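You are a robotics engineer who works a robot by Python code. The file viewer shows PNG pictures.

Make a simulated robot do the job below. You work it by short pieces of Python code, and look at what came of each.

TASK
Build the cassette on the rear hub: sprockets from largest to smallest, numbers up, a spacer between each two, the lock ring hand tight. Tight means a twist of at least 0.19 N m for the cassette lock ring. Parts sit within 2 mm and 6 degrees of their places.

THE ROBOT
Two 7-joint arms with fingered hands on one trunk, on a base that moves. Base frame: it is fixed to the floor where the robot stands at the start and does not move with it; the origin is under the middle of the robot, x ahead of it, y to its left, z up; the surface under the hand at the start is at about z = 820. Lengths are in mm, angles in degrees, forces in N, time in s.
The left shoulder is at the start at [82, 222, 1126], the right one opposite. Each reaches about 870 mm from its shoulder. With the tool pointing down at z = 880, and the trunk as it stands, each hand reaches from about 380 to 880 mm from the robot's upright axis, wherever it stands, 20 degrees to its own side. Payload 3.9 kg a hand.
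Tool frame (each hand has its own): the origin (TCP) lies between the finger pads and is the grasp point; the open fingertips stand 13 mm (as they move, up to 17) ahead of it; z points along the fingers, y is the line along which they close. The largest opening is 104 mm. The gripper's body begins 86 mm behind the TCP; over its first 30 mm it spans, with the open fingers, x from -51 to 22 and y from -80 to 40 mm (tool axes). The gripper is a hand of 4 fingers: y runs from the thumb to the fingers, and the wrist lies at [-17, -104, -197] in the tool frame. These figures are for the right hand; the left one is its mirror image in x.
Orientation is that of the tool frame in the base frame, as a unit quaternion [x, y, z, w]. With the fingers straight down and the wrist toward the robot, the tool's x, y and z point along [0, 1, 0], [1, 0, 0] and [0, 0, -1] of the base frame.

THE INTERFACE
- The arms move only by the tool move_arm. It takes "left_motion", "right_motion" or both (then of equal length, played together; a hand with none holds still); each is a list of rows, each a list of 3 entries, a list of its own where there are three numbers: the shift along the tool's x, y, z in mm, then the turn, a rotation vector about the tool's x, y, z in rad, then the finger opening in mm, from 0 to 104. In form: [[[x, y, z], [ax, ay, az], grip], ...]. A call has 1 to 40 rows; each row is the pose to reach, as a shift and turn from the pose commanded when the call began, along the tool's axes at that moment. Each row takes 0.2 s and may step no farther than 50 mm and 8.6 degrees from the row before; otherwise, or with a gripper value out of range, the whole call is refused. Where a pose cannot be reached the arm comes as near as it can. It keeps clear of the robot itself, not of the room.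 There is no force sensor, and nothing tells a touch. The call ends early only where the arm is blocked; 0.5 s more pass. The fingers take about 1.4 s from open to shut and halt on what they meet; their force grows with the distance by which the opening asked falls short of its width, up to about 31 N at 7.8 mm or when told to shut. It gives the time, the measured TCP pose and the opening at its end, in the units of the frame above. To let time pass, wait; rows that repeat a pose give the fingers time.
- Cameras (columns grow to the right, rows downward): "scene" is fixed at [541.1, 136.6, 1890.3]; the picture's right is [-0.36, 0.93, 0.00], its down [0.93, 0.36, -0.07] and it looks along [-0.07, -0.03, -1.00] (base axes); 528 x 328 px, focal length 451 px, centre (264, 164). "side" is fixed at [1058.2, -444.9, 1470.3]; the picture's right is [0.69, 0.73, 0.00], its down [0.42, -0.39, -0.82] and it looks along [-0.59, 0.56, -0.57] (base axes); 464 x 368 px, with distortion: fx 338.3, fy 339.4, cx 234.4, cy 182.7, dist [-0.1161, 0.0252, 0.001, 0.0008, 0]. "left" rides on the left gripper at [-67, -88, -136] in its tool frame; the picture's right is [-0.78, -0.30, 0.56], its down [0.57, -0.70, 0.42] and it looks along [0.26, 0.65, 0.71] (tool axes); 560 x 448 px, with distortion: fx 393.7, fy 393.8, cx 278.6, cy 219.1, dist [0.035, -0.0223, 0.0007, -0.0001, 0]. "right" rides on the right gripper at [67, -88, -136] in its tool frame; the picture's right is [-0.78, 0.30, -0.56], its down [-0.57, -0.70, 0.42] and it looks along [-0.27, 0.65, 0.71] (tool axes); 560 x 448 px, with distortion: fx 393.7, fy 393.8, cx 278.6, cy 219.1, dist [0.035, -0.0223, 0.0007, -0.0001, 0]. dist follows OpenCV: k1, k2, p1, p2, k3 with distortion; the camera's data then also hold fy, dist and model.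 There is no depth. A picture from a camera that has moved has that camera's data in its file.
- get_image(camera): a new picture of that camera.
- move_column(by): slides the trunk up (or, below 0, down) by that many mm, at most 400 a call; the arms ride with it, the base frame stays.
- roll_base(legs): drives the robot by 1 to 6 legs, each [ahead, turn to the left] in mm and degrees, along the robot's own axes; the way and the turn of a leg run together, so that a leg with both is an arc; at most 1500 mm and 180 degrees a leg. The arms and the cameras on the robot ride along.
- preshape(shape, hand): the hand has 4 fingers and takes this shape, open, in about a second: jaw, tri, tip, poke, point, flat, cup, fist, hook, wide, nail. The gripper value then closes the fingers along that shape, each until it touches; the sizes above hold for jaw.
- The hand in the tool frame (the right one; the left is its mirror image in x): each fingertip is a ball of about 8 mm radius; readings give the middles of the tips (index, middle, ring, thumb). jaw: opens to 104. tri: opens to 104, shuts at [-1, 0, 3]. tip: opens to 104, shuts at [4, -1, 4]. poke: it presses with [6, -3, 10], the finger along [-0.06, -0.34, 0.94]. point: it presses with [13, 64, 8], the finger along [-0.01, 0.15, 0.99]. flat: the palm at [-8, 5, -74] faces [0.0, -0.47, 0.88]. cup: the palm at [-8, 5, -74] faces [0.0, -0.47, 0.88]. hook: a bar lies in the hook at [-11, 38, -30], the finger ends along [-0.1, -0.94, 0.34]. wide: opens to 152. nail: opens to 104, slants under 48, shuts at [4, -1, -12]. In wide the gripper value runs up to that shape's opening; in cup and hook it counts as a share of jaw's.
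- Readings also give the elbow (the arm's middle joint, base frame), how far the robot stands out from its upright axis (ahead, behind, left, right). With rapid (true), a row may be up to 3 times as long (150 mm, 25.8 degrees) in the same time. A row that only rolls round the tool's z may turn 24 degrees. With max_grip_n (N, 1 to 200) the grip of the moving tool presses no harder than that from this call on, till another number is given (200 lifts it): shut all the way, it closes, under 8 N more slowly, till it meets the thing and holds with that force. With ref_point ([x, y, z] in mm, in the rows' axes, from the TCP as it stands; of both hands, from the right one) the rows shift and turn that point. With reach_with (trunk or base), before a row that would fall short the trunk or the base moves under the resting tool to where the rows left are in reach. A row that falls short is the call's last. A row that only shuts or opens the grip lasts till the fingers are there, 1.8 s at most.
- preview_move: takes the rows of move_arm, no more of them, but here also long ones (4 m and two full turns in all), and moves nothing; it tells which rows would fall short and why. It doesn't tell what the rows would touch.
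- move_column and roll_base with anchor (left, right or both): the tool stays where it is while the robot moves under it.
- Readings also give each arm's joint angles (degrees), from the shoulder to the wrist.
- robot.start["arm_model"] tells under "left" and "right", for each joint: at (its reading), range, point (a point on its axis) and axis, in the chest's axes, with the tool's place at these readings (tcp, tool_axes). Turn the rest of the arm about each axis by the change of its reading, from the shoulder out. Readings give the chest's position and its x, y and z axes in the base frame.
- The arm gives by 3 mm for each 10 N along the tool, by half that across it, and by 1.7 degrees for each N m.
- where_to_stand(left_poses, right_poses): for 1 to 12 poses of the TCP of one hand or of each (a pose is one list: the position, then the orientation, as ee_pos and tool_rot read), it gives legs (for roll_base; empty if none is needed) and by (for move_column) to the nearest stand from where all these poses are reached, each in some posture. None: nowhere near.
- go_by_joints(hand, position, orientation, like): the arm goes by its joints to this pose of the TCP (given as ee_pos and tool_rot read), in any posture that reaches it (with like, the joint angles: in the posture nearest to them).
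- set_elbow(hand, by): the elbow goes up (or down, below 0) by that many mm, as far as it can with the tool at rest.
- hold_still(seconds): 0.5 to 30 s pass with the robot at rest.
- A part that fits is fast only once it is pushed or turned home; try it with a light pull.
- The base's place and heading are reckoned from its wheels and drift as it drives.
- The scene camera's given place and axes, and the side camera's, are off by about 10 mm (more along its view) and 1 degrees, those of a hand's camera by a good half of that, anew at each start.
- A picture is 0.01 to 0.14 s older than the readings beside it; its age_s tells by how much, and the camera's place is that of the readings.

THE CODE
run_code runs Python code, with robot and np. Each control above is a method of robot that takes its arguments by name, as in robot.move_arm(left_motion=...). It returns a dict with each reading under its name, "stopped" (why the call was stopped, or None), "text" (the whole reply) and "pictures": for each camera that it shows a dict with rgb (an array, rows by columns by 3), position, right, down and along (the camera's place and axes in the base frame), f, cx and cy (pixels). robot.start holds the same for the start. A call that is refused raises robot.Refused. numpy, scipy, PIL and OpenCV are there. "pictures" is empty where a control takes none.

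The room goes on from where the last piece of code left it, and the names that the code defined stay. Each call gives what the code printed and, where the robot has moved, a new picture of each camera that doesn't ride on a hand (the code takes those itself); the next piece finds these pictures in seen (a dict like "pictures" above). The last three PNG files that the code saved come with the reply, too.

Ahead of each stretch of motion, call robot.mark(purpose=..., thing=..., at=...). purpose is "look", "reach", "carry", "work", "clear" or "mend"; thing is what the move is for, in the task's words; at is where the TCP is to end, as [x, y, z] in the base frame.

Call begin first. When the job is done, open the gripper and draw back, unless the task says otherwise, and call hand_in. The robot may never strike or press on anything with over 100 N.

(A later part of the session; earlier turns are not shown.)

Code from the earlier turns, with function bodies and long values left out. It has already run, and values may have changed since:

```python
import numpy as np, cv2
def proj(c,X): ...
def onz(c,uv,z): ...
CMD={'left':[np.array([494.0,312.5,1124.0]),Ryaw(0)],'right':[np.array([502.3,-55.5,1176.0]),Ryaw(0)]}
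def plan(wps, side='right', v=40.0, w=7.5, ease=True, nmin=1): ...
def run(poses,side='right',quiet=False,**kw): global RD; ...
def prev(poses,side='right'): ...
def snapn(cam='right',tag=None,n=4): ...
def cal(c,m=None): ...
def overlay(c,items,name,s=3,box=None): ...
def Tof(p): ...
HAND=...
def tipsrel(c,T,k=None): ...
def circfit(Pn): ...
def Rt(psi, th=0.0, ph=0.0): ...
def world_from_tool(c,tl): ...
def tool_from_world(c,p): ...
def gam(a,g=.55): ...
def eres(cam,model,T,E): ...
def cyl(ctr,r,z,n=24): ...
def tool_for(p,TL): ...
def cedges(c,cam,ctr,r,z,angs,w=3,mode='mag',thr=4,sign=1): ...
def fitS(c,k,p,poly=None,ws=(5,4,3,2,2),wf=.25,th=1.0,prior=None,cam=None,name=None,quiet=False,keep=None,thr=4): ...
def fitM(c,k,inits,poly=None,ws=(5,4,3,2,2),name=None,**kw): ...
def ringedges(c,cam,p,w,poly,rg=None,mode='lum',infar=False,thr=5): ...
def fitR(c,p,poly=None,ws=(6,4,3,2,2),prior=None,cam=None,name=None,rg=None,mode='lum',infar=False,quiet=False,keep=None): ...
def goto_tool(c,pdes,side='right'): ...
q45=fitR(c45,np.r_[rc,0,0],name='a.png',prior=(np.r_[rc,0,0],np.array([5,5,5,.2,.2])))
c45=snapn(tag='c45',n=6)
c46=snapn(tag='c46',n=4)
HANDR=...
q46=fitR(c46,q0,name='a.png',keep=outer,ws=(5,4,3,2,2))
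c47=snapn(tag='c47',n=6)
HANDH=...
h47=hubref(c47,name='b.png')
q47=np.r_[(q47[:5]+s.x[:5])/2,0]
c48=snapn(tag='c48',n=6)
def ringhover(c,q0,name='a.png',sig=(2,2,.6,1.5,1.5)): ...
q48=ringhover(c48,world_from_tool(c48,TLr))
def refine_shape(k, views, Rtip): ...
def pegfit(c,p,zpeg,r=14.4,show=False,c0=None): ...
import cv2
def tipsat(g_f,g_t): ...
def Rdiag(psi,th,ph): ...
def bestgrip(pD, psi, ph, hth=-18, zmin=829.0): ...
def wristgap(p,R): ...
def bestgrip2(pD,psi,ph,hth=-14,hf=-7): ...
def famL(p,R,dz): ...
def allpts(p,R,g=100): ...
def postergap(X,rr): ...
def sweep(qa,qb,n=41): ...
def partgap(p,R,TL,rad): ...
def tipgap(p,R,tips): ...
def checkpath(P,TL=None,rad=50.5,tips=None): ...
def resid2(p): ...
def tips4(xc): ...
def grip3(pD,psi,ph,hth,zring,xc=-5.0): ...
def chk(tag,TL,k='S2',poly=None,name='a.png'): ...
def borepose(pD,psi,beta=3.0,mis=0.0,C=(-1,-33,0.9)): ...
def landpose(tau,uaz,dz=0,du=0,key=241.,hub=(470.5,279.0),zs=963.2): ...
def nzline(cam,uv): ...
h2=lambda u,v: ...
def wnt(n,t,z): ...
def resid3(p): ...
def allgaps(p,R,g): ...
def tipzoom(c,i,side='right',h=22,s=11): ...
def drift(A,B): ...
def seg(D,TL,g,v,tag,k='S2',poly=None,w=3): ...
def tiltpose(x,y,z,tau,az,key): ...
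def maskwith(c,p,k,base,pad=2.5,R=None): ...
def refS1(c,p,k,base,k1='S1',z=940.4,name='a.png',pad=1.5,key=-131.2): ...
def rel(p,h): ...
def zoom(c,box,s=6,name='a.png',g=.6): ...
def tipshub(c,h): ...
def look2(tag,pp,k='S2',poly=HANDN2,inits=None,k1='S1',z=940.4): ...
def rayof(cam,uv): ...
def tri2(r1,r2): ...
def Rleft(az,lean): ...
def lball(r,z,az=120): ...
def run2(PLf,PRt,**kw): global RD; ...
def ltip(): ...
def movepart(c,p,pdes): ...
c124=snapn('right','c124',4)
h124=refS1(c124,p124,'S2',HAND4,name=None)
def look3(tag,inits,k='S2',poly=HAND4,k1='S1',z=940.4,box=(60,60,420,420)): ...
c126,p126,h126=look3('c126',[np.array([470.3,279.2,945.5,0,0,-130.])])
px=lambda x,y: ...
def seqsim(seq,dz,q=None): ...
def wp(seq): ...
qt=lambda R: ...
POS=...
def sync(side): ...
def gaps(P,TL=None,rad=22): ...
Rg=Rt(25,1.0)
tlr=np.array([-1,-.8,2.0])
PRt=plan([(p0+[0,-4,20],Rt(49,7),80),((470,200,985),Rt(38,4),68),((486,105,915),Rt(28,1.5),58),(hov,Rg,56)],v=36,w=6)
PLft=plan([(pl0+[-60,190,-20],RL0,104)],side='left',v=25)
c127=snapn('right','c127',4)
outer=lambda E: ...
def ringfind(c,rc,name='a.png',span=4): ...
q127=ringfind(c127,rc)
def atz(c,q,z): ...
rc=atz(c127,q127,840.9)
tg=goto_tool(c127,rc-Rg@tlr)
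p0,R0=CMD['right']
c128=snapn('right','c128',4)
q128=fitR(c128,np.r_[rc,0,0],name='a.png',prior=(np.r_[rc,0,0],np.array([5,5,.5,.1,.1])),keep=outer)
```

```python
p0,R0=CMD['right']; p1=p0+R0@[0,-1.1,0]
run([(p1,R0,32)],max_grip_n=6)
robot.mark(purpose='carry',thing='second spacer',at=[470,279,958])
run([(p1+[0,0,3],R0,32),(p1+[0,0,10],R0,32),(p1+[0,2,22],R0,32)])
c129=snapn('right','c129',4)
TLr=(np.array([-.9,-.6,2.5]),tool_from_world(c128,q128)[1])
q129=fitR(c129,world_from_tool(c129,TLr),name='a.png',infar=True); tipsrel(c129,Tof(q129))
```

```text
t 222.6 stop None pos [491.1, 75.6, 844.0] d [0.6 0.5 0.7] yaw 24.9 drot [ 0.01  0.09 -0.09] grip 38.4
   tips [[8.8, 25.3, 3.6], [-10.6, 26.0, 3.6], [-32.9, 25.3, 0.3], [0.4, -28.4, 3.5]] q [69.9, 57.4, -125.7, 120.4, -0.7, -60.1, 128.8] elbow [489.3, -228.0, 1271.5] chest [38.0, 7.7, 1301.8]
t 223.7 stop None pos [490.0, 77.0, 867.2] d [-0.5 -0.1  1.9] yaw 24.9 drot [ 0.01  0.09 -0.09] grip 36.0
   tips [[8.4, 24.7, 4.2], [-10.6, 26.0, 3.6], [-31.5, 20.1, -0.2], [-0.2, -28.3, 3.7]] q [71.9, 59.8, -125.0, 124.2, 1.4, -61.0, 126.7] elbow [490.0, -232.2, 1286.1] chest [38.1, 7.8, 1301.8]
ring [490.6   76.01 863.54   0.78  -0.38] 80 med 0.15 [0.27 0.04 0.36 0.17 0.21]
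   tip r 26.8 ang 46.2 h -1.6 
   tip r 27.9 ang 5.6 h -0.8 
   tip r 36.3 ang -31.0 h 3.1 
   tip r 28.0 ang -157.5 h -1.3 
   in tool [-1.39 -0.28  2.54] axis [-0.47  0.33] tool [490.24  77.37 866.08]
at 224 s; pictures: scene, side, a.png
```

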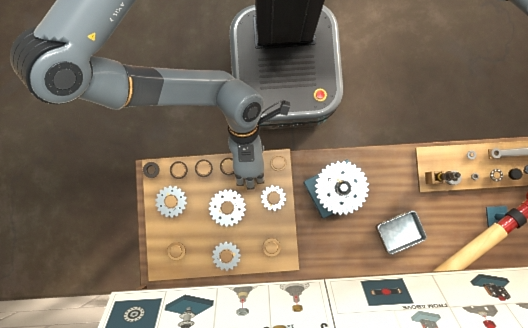

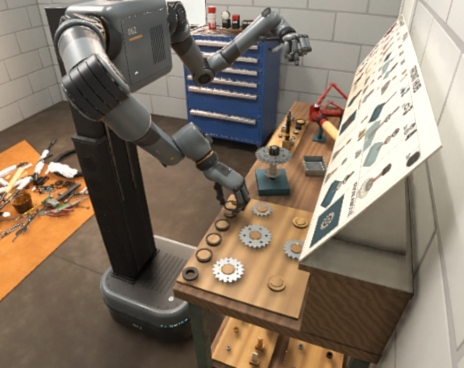

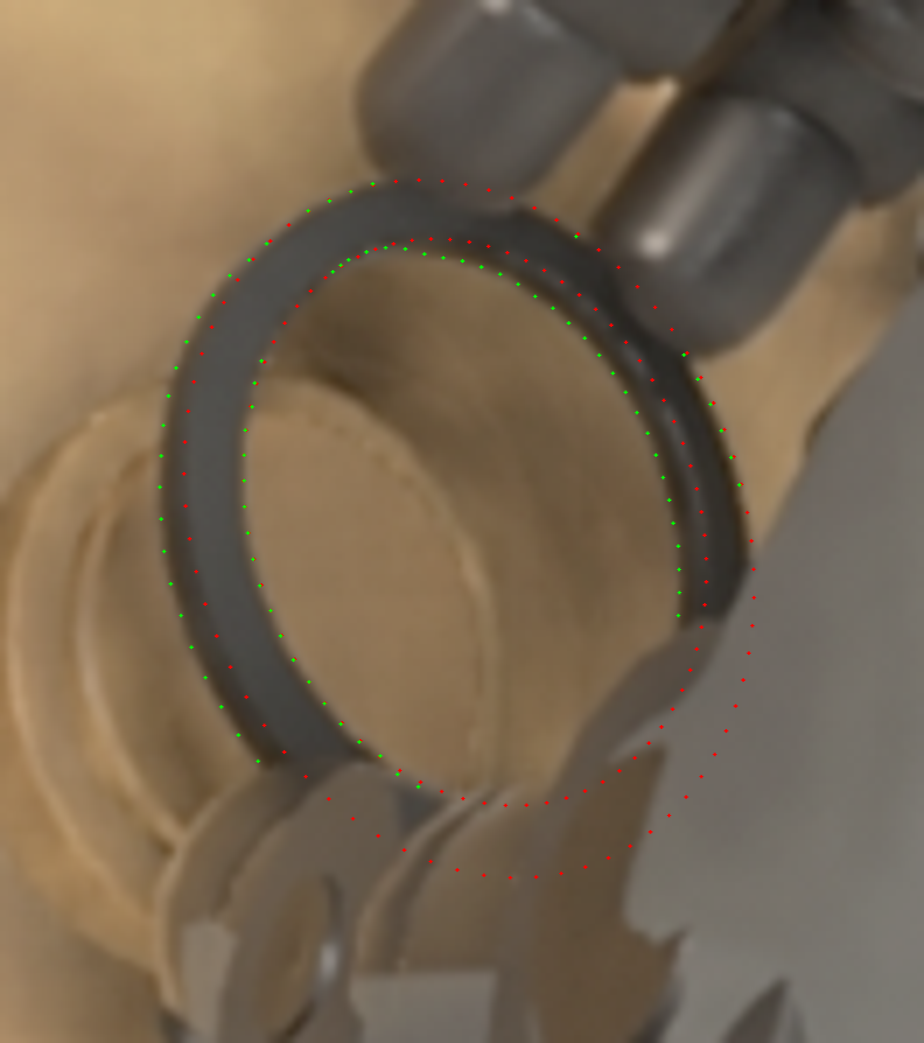

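```python
TLr=tool_from_world(c129,q129)
def hubaxis(c,h,zrim):
    cam=cal(c); v=cam['position'][:2]-h[:2]; azc=np.degrees(np.arctan2(v[1],v[0]))
    A=cedges(c,cam,h,8.3,zrim+.8,azc+180+np.arange(-100,101,10),2); ca=circfit(onz(cam,A,zrim+.8))
    B=cedges(c,cam,h,16.1,zrim,azc+180+np.arange(-80,81,8),2); cb=circfit(onz(cam,B,zrim))
    print('axle',np.round(ca[0][:2]-h[:2],2),round(ca[1],2),'rim',np.round(cb[0][:2]-h[:2],2),round(cb[1],2),len(A),len(B))
hubaxis(c126,h126,h126[2]+24.2); hubaxis(c124,h124,h124[2]+24.2); hubaxis(c47,h47,h47[2]+24.2)
HB=np.array([470.3,279.0,964.8])
qd=np.r_[HB+[0,0,8.2],0,0,q129[5]]
p1,R1=tool_for(qd,TLr)
p0,R0=CMD['right']
P=plan([(p0+[-2,12,45],R0,32),((478,160,965),R1,32),((473,235,989),R1,32),(p1+[0,-6,7],R1,32),(p1,R1,32)],v=24)
gaps(P,TLr); print(np.array([p for p,_,_ in P]).round()); print(prev(P)[:150])
```

```text
axle [ 0.59 -0.18] 8.49 rim [0.51 0.06] 16.46 21 21
axle [ 0.78 -0.07] 8.17 rim [0.1  0.21] 16.75 21 20
axle [0.08 0.16] 8.28 rim [0.2  0.08] 16.32 21 20
rows 14 min gaps hand/body/wrist/cam/poster/part [  5.  96.  90. 140. 124.   6.] from row 3 [  5.  96.  90. 149. 124.   6.]
[[490.  79. 877.]
 [490.  81. 889.]
 [489.  86. 904.]
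 [488.  94. 918.]
 [485. 109. 934.]
 [482. 131. 950.]
 [478. 156. 963.]
 [476. 181. 975.]
 [475. 205. 984.]
 [474. 227. 989.]
 [472. 246. 988.]
 [471. 262. 986.]
 [470. 273. 983.]
 [470. 280. 976.]]
every row is in reach
right fingertips at the last pose, as now bent (base frame): [[489.0, 299.0, 971.0], [498.0, 281.0, 971.0], [501.0, 261.0, 976.0
at 224 s; pictures: scene, side
```

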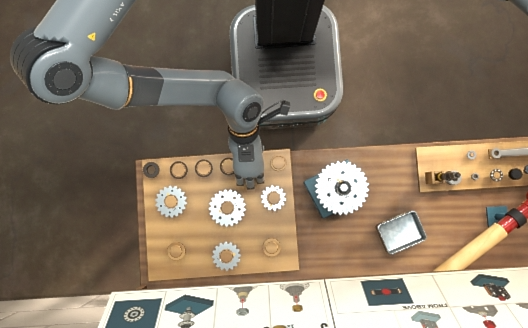

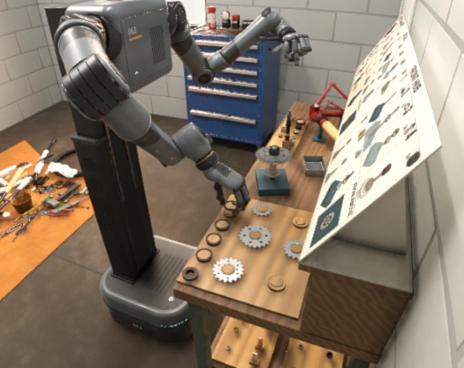

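```python
run(P)
STK={'S1':0.,'S2':4.9}
def hubest(c,ks,poly,q=None,rad=24,name='b.png',z0=940.4):
    # hub axis and rim height from the seated sprockets in this picture
    cam=cal(c); out=[]
    for i,k in enumerate(ks):
        pls=[]
        if q is not None: pls.append(maskwith(c,q,None,None,1.5,R=rad).astype(np.float32))
        for k2 in STK:
            if STK[k2]>STK[k]: pls.append(maskwith(c,np.r_[out[0][:2] if out else HB[:2],z0+STK[k2],0,0,0],k2,None,.8).astype(np.float32))
        pls.append(cv2.convexHull(proj(cam,np.vstack([cyl(HB,19,z0+STK[k],24),cyl(HB,19,z0+25,24)]))[:,:2].astype(np.float32)).reshape(-1,2))
        keep=lambda E,md: np.array([all(cv2.pointPolygonTest(pl,(float(u),float(v)),False)<0 for pl in pls) for u,v in E['m']])
        z=z0+STK[k]
        p=fitM(c,k,[[HB[0]+dx,HB[1]+dy,z,0,0,-130.8] for dx,dy in ((0,0),(-1.5,0),(1.5,0),(0,1.5),(0,-1.5))],poly=poly,prior=(np.array([*HB[:2],z,0,0,-130.8]),np.array([9,9,9,.15,.15,2])),keep=keep,name=name if i==0 else None)
        out.append(p)
    e=np.array([p[:3]+OFF[k]+[0,0,24.2-STK[k]] for p,k in zip(out,ks)]); print('hub',e.round(2).tolist()); return e.mean(0),out
OFF={'S1':np.array([.4,-.05,0]),'S2':np.array([-.27,.4,0])}
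c130=snapn('right','c130',5); zoom(c130,(200,220,350,390),6,'c.png',.55)
q130=ringhover(c130,world_from_tool(c130,TLr)); print('expected',world_from_tool(c130,TLr).round(2))
h130,_=hubest(c130,['S2','S1'],HANDH,q130); print('offset',(q130[:3]-h130).round(2),(world_from_tool(c130,TLr)[:3]-h130).round(2))
```

```text
t 227.0 stop None pos [469.4, 279.9, 975.1] d [-0.6 -0.5 -0.4] yaw 24.9 drot [ 0.02 -0.14  0.03] grip 36.0
   tips [[8.4, 24.7, 4.2], [-10.6, 26.0, 3.6], [-31.5, 20.1, -0.2], [-0.2, -28.3, 3.7]] q [89.5, 33.3, -106.9, 113.4, 40.6, -71.0, 118.0] elbow [495.5, -69.7, 1322.6] chest [37.6, 8.4, 1300.1]
ring [472.45 281.36 973.1   -0.58   1.47] 37 med 0.13 [0.5  0.05 0.53 0.41 0.56]
expected [471.58 281.42 973.47   0.14  -0.09   0.13]
score 55 S2 [ 471.17  280.03  946.71    0.16   -0.21 -131.14] 37 med 0.22 [0.1  0.05 0.18 0.13 0.12 0.08]
score 50 S1 [ 470.73  280.47  941.74    0.03   -0.04 -130.49] 24 med 0.08 [0.17 0.06 0.24 0.14 0.11 0.09]
hub [[470.9, 280.43, 966.01], [471.13, 280.42, 965.94]]
offset [1.44 0.94 7.12] [0.56 0.99 7.49]
at 227 s; pictures: scene, side, c.png, a.png, b.png
```

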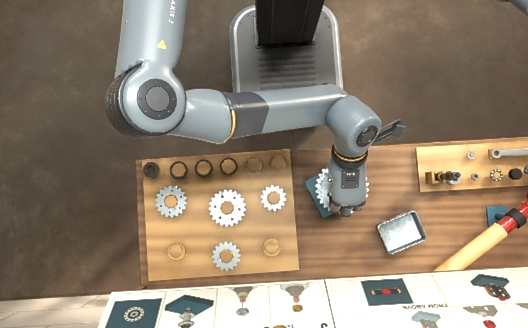

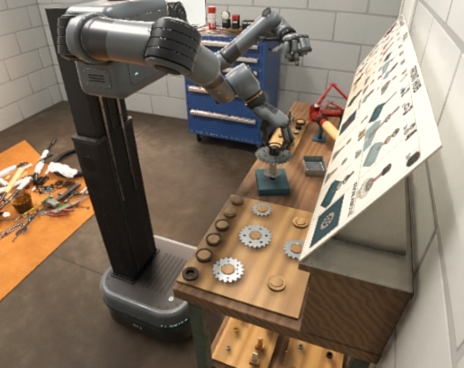

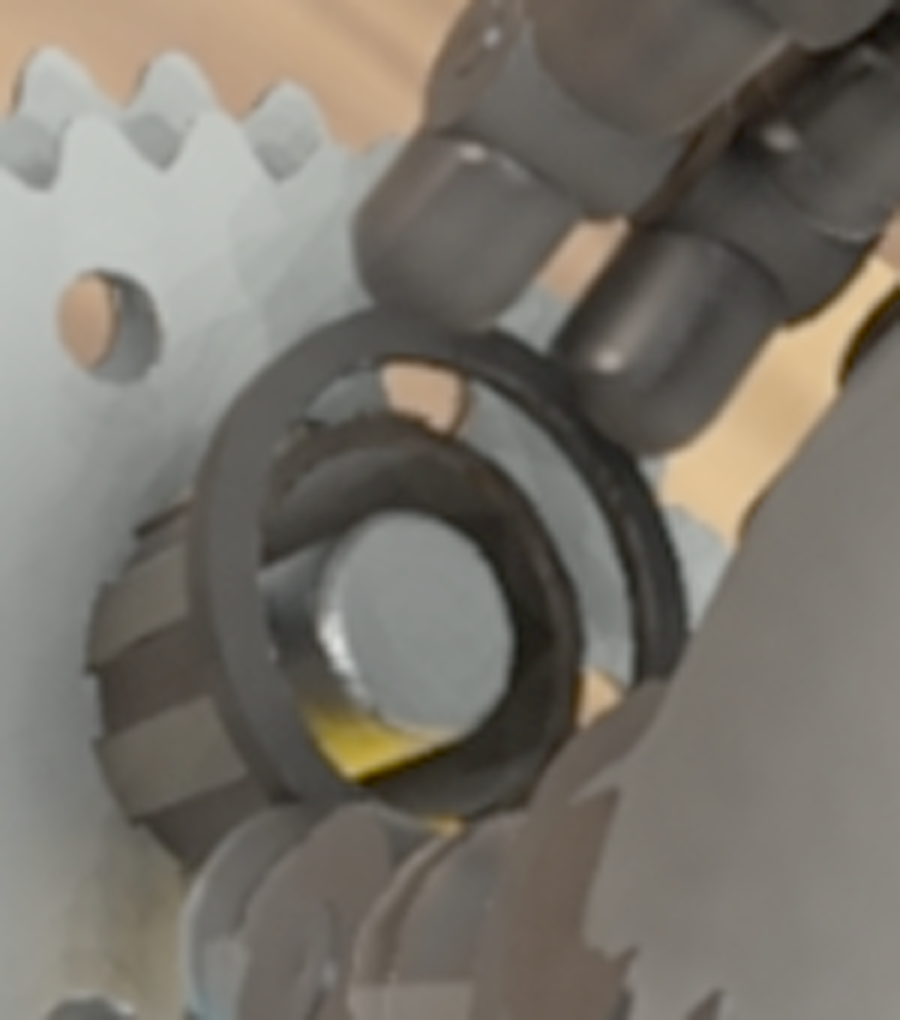

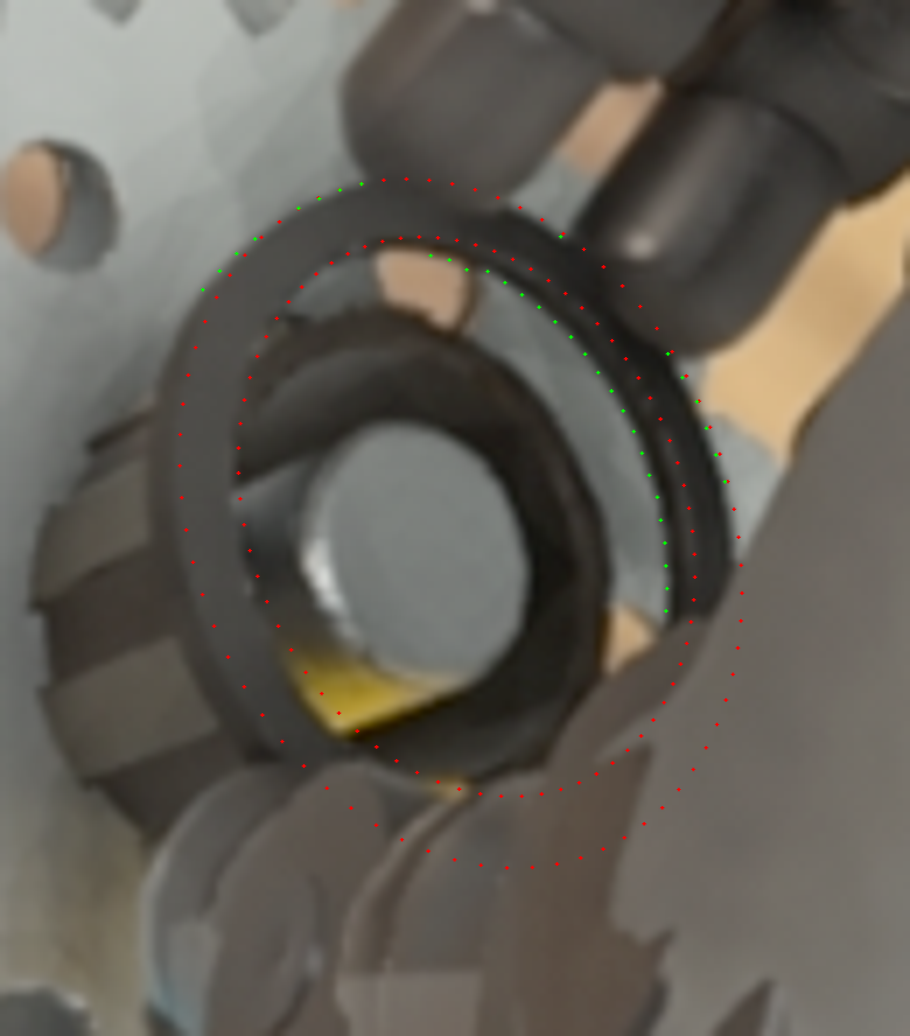

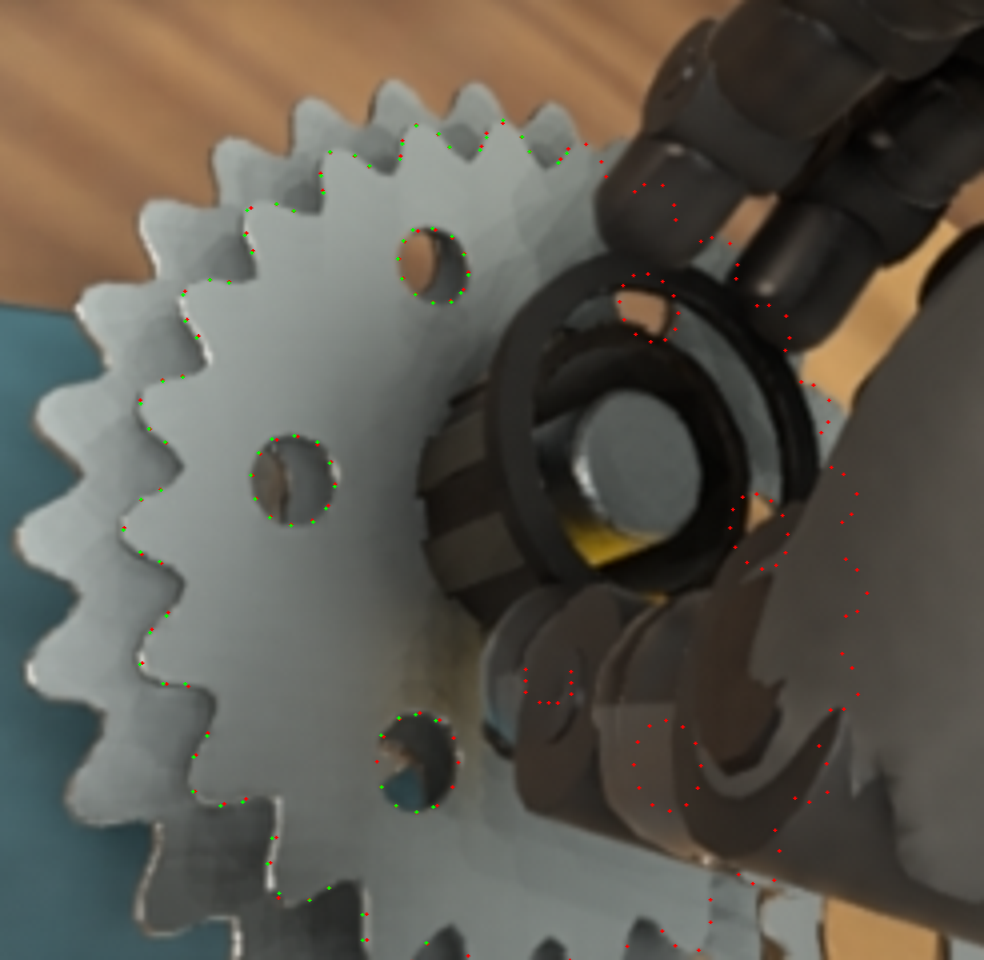

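```python
p0,R0=CMD['right']; sh=np.array([-.85,-.97,-5.0])
run([(p0+sh*[.9,.9,.4],R0,32),(p0+sh,R0,32)])
c131=snapn('right','c131',5); zoom(c131,(200,220,350,390),6,'c.png',.55)
q131=ringhover(c131,world_from_tool(c131,TLr))
h131,_=hubest(c131,['S2','S1'],HANDH,q131,name=None); print('offset',(q131[:3]-h131).round(2),(world_from_tool(c131,TLr)[:3]-h131).round(2))
```

```text
t 227.9 stop None pos [469.0, 279.6, 969.7] d [-0.1  0.2 -0.8] yaw 24.9 drot [ 0.02 -0.14  0.03] grip 36.0
   tips [[8.4, 24.7, 4.2], [-10.6, 26.0, 3.6], [-31.5, 20.1, -0.2], [-0.2, -28.3, 3.7]] q [88.9, 33.2, -107.3, 113.2, 39.7, -70.9, 118.4] elbow [493.2, -73.7, 1321.5] chest [37.5, 8.2, 1300.1]
ring [471.07 278.46 967.1   -0.01   0.97] 36 med 0.09 [0.51 0.05 0.54 0.42 0.59]
score 58 S2 [ 470.4   278.63  945.11    0.07   -0.09 -131.23] 40 med 0.20 [0.11 0.04 0.16 0.13 0.11 0.08]
score 50 S1 [ 469.82  279.12  940.24   -0.01   -0.05 -130.56] 23 med 0.08 [0.18 0.06 0.25 0.14 0.11 0.09]
hub [[470.13, 279.03, 964.41], [470.22, 279.07, 964.44]]
offset [ 0.89 -0.58  2.68] [ 0.13 -0.53  2.91]
at 228 s; pictures: scene, side, c.png, a.png
```

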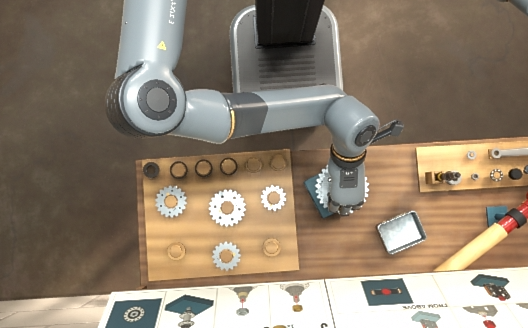

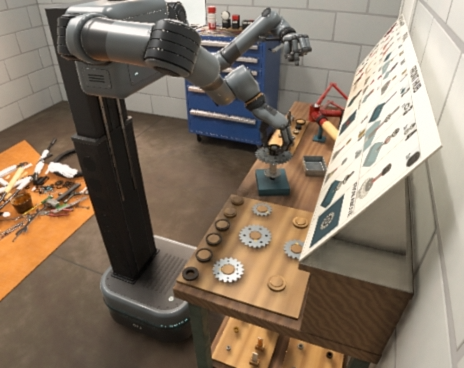

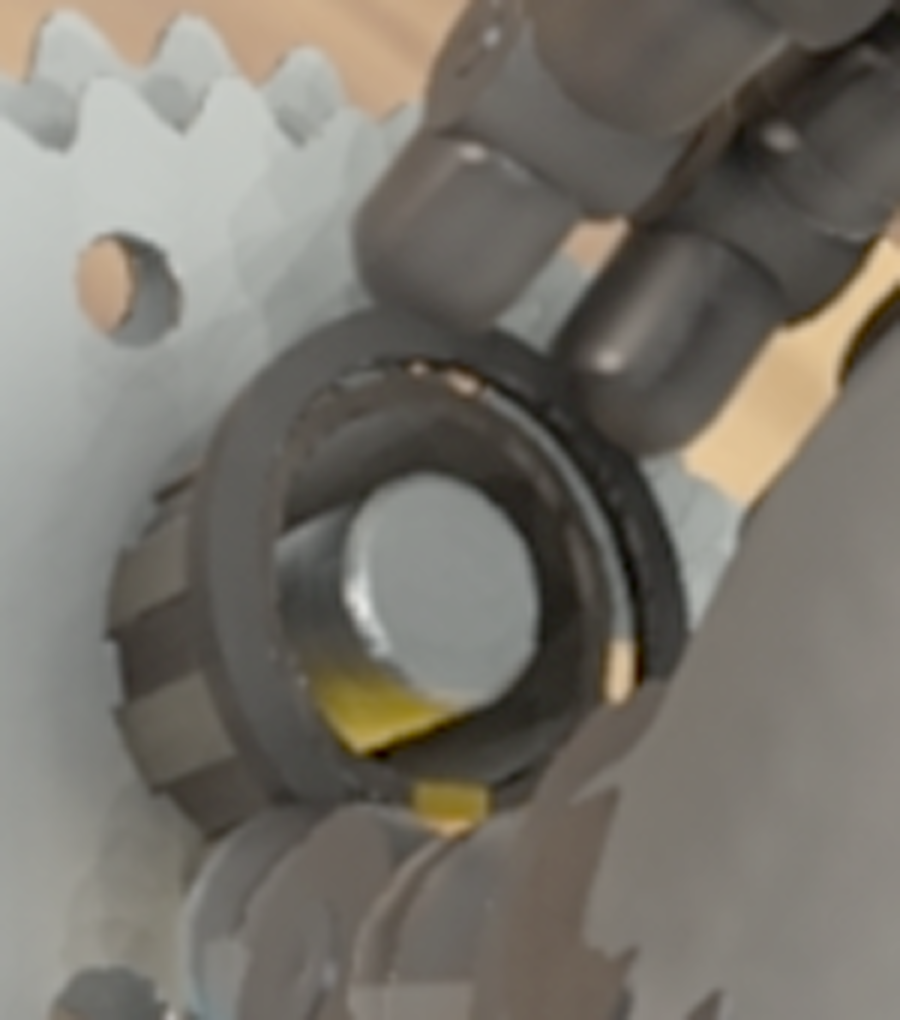

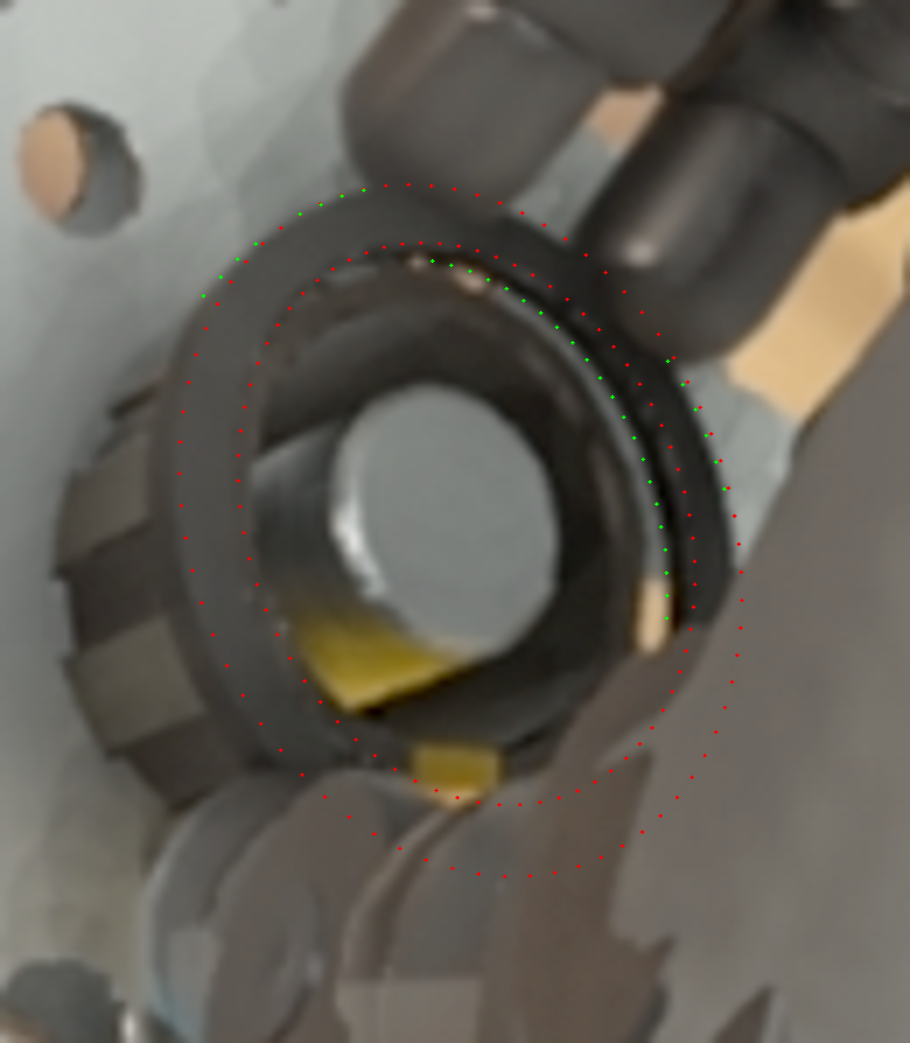

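```python
p0,R0=CMD['right']; sh=np.array([-.4,.45,0])
run([(p0+sh+[0,0,-dz],R0,32) for dz in (.3,2,5)])
c132=snapn('right','c132',4); zoom(c132,(200,220,350,390),6,'c.png',.55)
q132=ringhover(c132,world_from_tool(c132,TLr))
h132,_=hubest(c132,['S2','S1'],HANDH,q132,name=None); print('offset',(q132[:3]-h132).round(2),(world_from_tool(c132,TLr)[:3]-h132).round(2))
```

```text
t 229.0 stop None pos [468.7, 279.8, 963.6] d [-0.  -0.1 -1.9] yaw 24.9 drot [ 0.02 -0.14  0.03] grip 36.0
   tips [[8.4, 24.7, 4.2], [-10.6, 26.0, 3.6], [-31.5, 20.1, -0.2], [-0.2, -28.3, 3.7]] q [88.3, 32.5, -107.6, 112.5, 39.2, -70.7, 118.6] elbow [494.1, -70.6, 1318.8] chest [37.5, 8.1, 1300.0]
ring [471.09 279.34 961.18  -0.31   1.72] 14 med 0.10 [0.52 0.05 0.57 0.61 0.73]
score 45 S2 [ 471.01  278.47  944.91    0.15   -0.14 -131.23] 34 med 0.20 [0.15 0.05 0.22 0.13 0.12 0.09]
score 49 S1 [ 470.85  278.9   939.57   -0.     -0.   -130.51] 22 med 0.05 [0.17 0.06 0.24 0.14 0.11 0.09]
hub [[470.74, 278.87, 964.21], [471.25, 278.85, 963.77]]
offset [ 0.1   0.48 -2.81] [-0.21  0.43 -2.79]
at 229 s; pictures: scene, side, c.png, a.png
```

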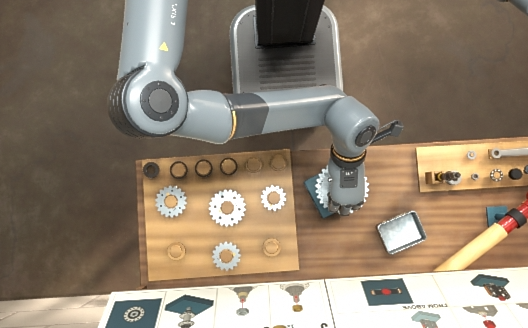

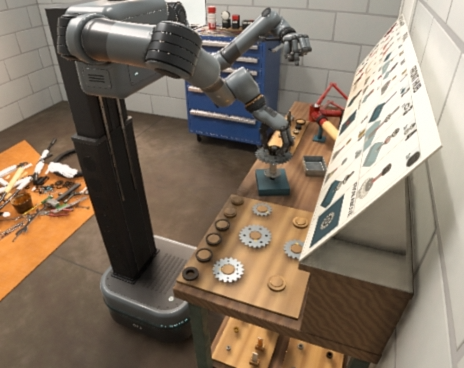

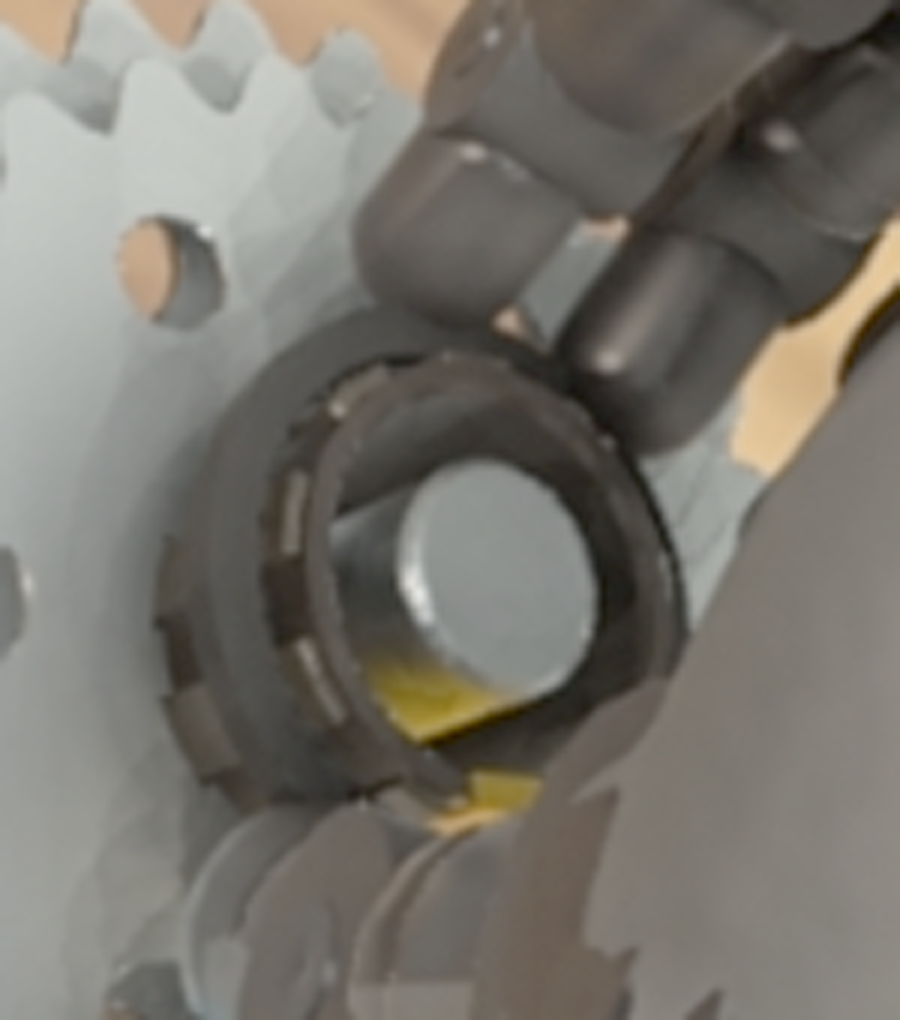

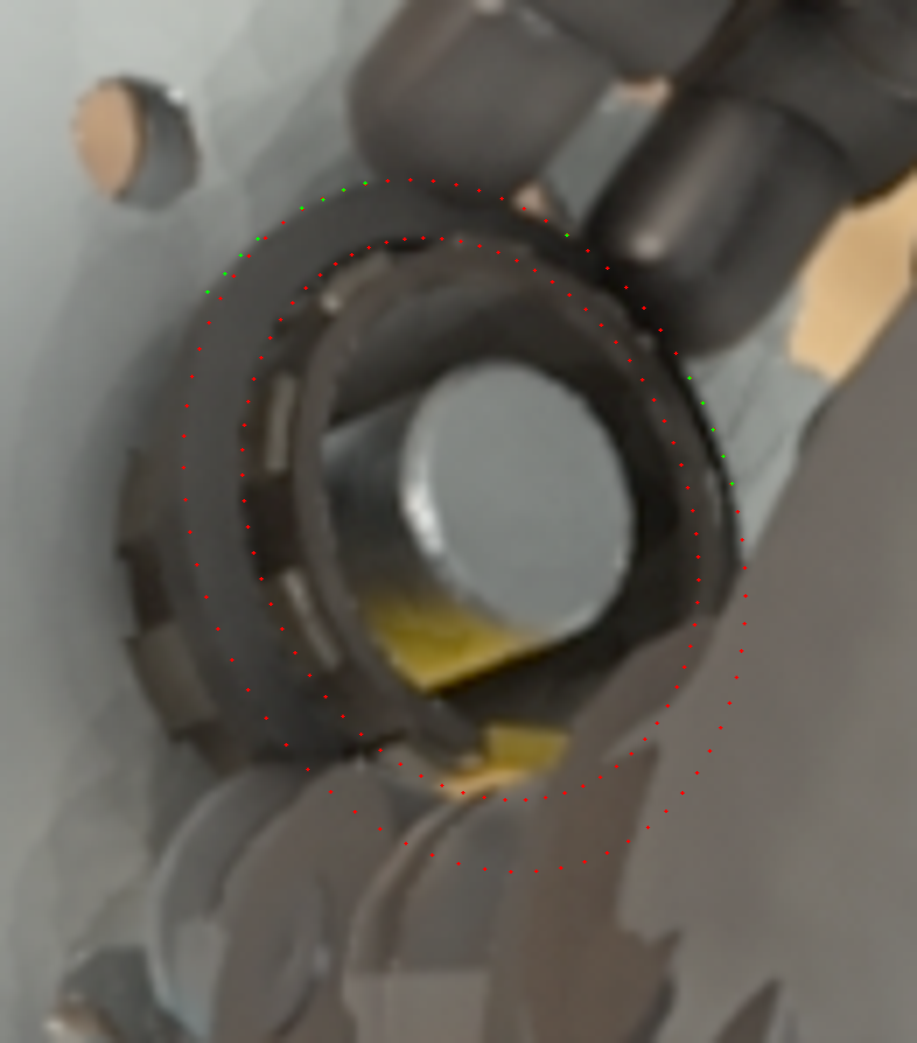

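```python
p0,R0=CMD['right']; p1=p0+[0.1,-.2,-5]
run([(p0+[0,-.1,-2.5],R0,32),(p1,R0,32)],quiet=True)
robot.mark(purpose='clear',thing='second spacer',at=[float(p1[0]),float(p1[1]),990])
run([(p1,R0,58)])
c133=snapn('right','c133',5); h133,o=hubest(c133,['S2','S1'],HANDH,np.r_[HB[:2],949,0,0,0],name=None)
def ovseat(c,h,zb,name='a.png',th=3.1):
    cm=cal(c); it=[(proj(cm,cyl(h,21.5,zb+th,72)),(255,0,0)),(proj(cm,cyl(h,21.5,zb,72)),(0,255,0))]
    m=proj(cm,np.r_[h[:2],zb])[0].astype(int); cc=dict(c); cc['rgb']=gam(c['rgb'],.55); overlay(cc,it,name,7,(m[0]-65,m[1]-70,m[0]+75,m[1]+70))
ovseat(c133,h133,o[0][2])
for y1 in (55,70,85,100):
    s=[('S3',y1,y1-87)]; seqsim(s,0); print('   ',prev([(np.array([470,270,995.]),R0,60)]+wp(s))[:120].split('\n')[0])
```

```text
t 231.6 stop None pos [469.0, 279.0, 960.3] d [ 0.2 -0.7 -0.2] yaw 24.9 drot [ 0.02 -0.14  0.03] grip 56.4
   tips [[10.3, 36.1, 4.2], [-11.0, 35.8, 4.1], [-32.4, 36.8, 0.9], [0.3, -37.3, 3.6]] q [87.8, 32.3, -107.9, 112.0, 38.6, -70.5, 118.7] elbow [491.9, -68.2, 1315.4] chest [37.5, 8.2, 1300.0]
score 42 S2 [ 469.22  279.14  945.47    0.06   -0.08 -131.15] 30 med 0.16 [0.14 0.05 0.19 0.14 0.12 0.1 ]
score 46 S1 [ 469.06  279.5   940.01   -0.01   -0.08 -130.48] 22 med 0.06 [0.18 0.06 0.24 0.14 0.11 0.09]
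hub [[468.95, 279.54, 964.77], [469.46, 279.45, 964.21]]
  S3 55 -32 pick [  62.   68. -111.  100.    1.  -15.   91.] hub [  81.   16.  -94.   92.   63. -103.  153.] err 0.0
    every row is in reach
  S3 70 -17 pick [  64.   68. -112.   97.   12.   -3.   69.] hub [ 79.  20. -94.  99.  53. -99. 142.] err 0.0
    every row is in reach
  S3 85 -2 pick [  74.   63. -125.   92.   22.   10.   55.] hub [ 82.  25. -99. 105.  48. -90. 133.] err 0.0
    every row is in reach
  S3 100 13 pick [  77.   59. -130.   83.   12.   25.   57.] hub [  94.   28. -111.  110.   48.  -73.  130.] err 0.0
    every row is in reach
at 232 s; pictures: scene, side, a.png
```

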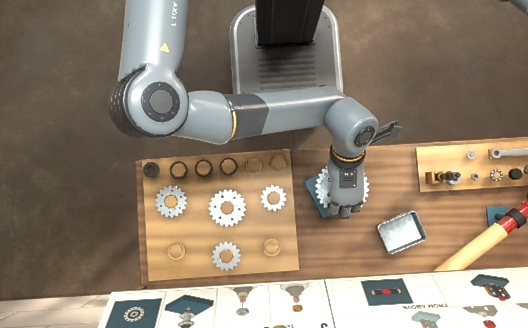

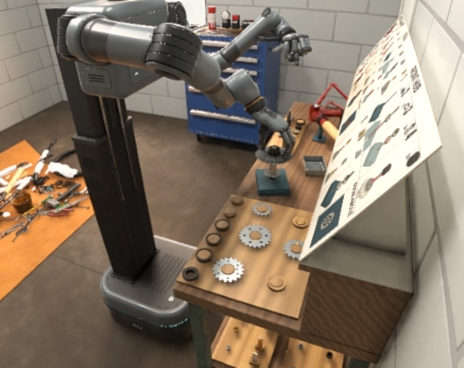

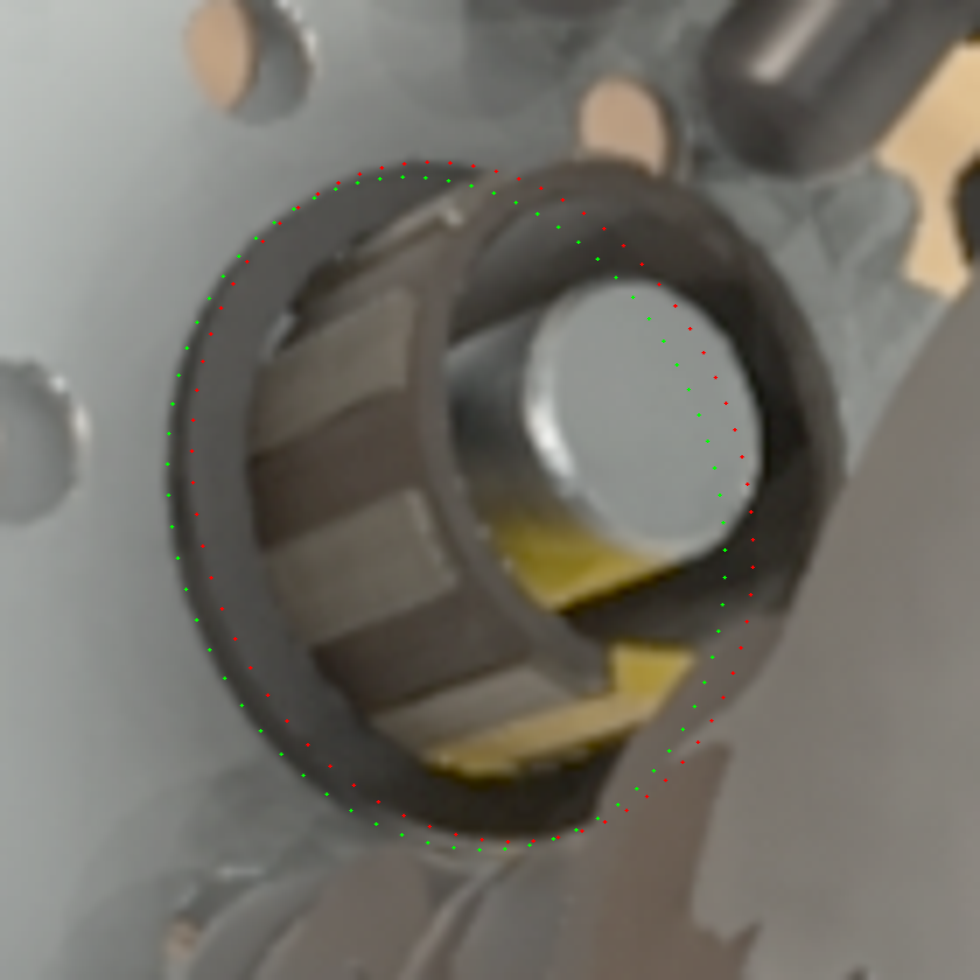

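```python
p0,R0=CMD['right']; Rg=Rt(52,1.2); tlS=np.array([-.5,-.3,2.6])
S3p=np.r_[POS['S3'][:2]+[-1.5,0],839.7,0,0,-43.5]
hov=S3p[:3]-Rg@tlS+[0,0,20]
robot.mark(purpose='reach',thing='21T sprocket',at=list((hov-[0,0,20]).round()))
P=plan([(p0+[0,0,26],Rt(26,1),62),((500,225,992),Rt(32,1),80),((580,100,925),Rt(47,1.2),98),(hov,Rg,100)],v=36,w=6)
gaps(P); print(prev(P)[:60]); run(P)
c134=snapn('right','c134',5); zoom(c134,(0,0,560,448),2,'a.png',.75)
p134=fitM(c134,'S3',[S3p+[dx,dy,0,0,0,dk] for dx,dy in ((0,0),(2,0),(-2,0),(0,2),(0,-2)) for dk in (-2,2)],poly=HAND,name='b.png'); tipsrel(c134,Tof(p134))
```

```text
rows 12 min gaps hand/body/wrist/cam/poster/part [ 18. 101.  95. 160.  87.  99.] from row 3 [ 30. 112. 109. 161.  87.  99.]
every row is in reach
right fingertips at the last pose, as 
t 234.5 stop None pos [609.4, 56.0, 861.8] d [ 0.5 -0.  -0.5] yaw 52.1 drot [-0.19  0.11  0.08] grip 101.1
   tips [[11.9, 56.9, 2.7], [-11.0, 56.9, 4.1], [-34.8, 57.7, 0.2], [-0.2, -58.1, 1.8]] q [65.9, 69.9, -113.6, 103.0, -2.0, -17.6, 97.8] elbow [470.3, -284.7, 1290.8] chest [37.5, 8.8, 1303.7]
score 79 S3 [609.61  55.14 838.68   0.75  -0.2  -43.84] 63 med 0.18 [0.12 0.04 0.2  0.16 0.12 0.05]
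   tip r 60.5 ang 108.3 h 20.6 
   tip r 59.8 ang 86.4 h 19.3 
   tip r 68.6 ang 66.5 h 23.2 
   tip r 56.0 ang -85.2 h 21.2 
   in tool [-1.14 -2.18 23.19] axis [-0.16  0.16] tool [609.88  57.25 861.9 ]
at 234 s; pictures: scene, side, a.png, b.png
```

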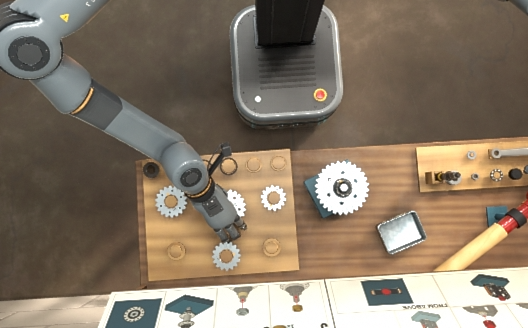

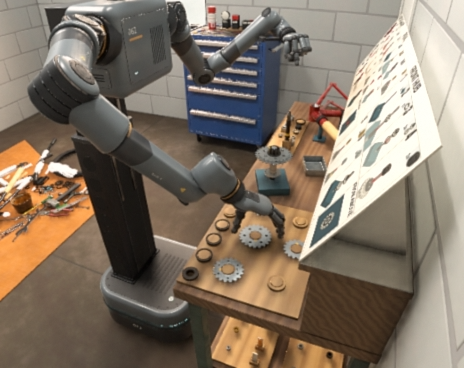

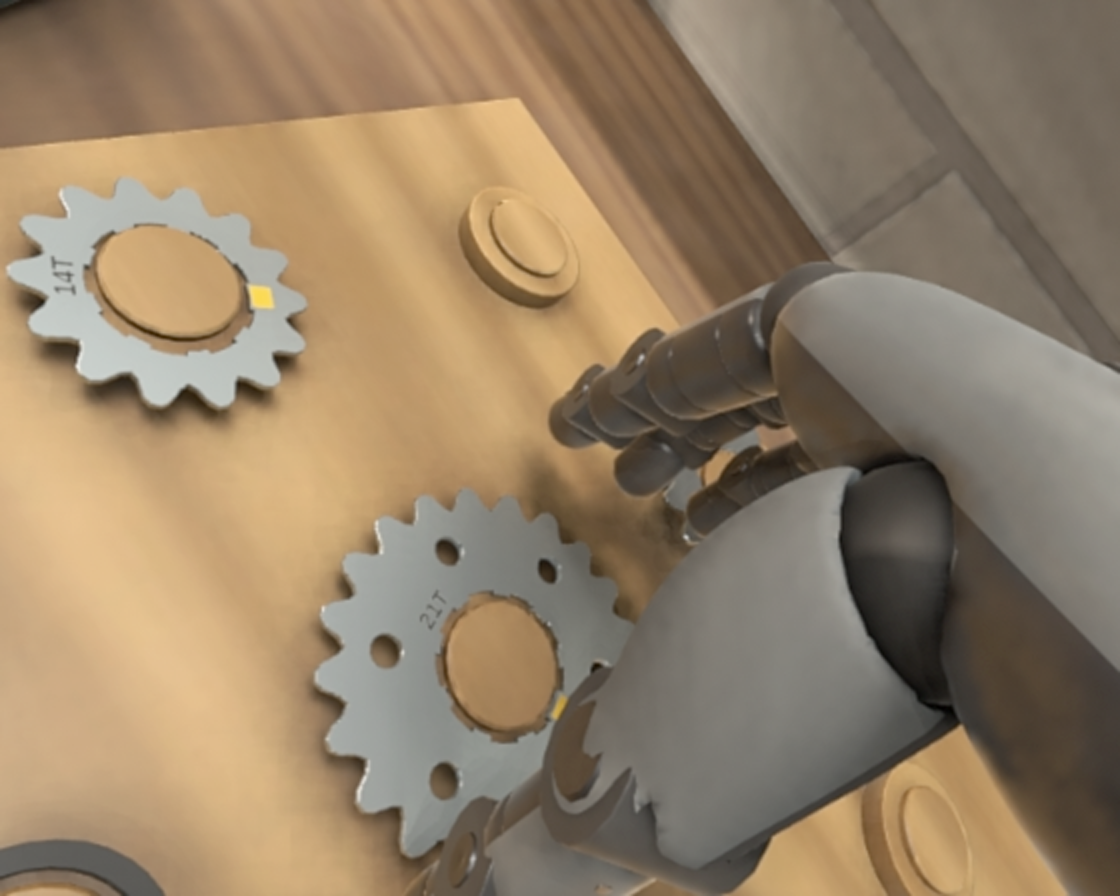

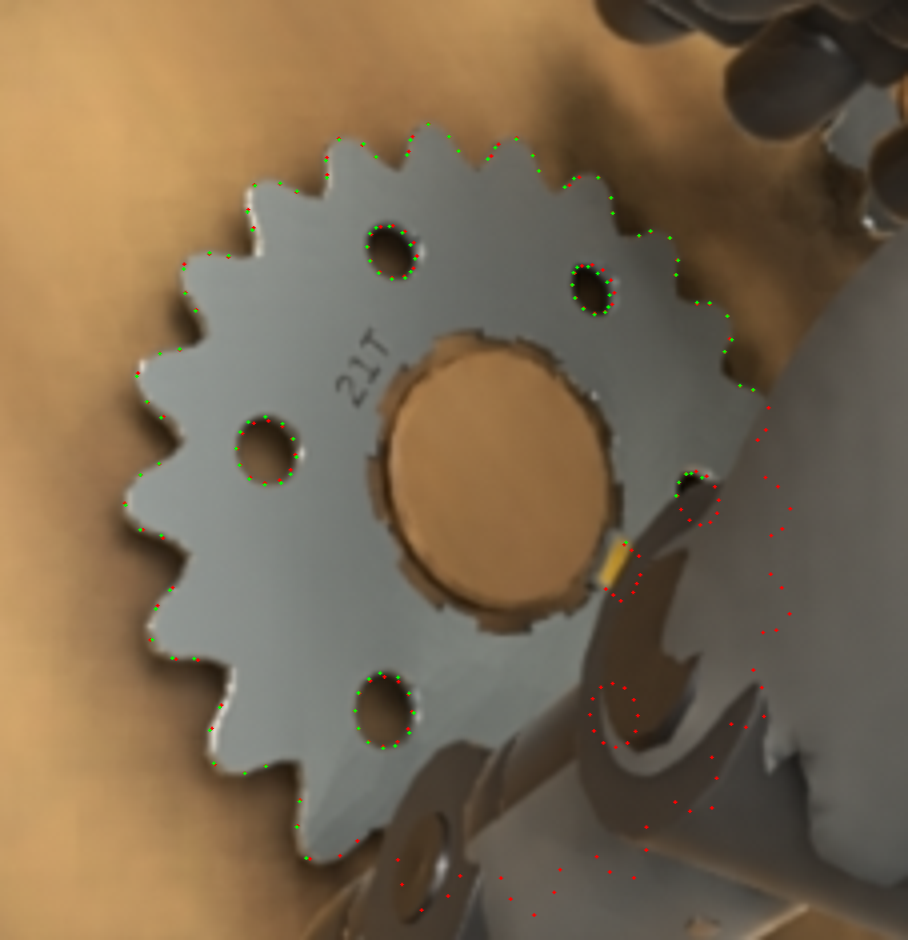

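```python
p134,=refine_shape('S3',[(c134,p134,HAND)],44.4)
p134=fitS(c134,'S3',p134,poly=HAND,prior=(np.r_[p134[:3],0,0,p134[5]],np.array([9,9,9,.15,.15,9]))); tipsrel(c134,Tof(p134))
print('peg',pegfit(c134,p134,p134[2]+.4))
p6=fitM(c134,'S6',[np.r_[POS['S6'][:2]+[dx,dy],839.7,0,0,k] for dx,dy in ((0,0),(-2,0),(0,-2),(-2,-2),(0,2)) for k in (-10,-5,0,5)],poly=HAND,name='a.png')
```

```text
S3 [44.4   5.48 29.27  3.6  -4.34] [ 0.373  0.148  0.406 21.815  3.159] med 0.08
   [609.45  55.12 839.3    0.33  -0.01 -43.89]
S3 [609.39  55.11 839.43   0.16  -0.01 -43.92] 63 med 0.09 [0.1  0.04 0.15 0.1  0.09 0.04]
   tip r 60.4 ang 108.2 h 20.5 
   tip r 59.8 ang 86.3 h 19.1 
   tip r 68.6 ang 66.4 h 23.0 
   tip r 56.0 ang -84.9 h 19.9 
   in tool [-0.99 -2.33 22.44] axis [0.05 0.75] tool [609.88  57.25 861.9 ]
peg [ 0.1  -0.05]
score 66 S6 [546.31 150.5  838.33  -0.18   0.07   2.07] 45 med 0.11 [0.08 0.19 0.23 0.14 0.16 0.08]
at 234 s; pictures: a.png
```

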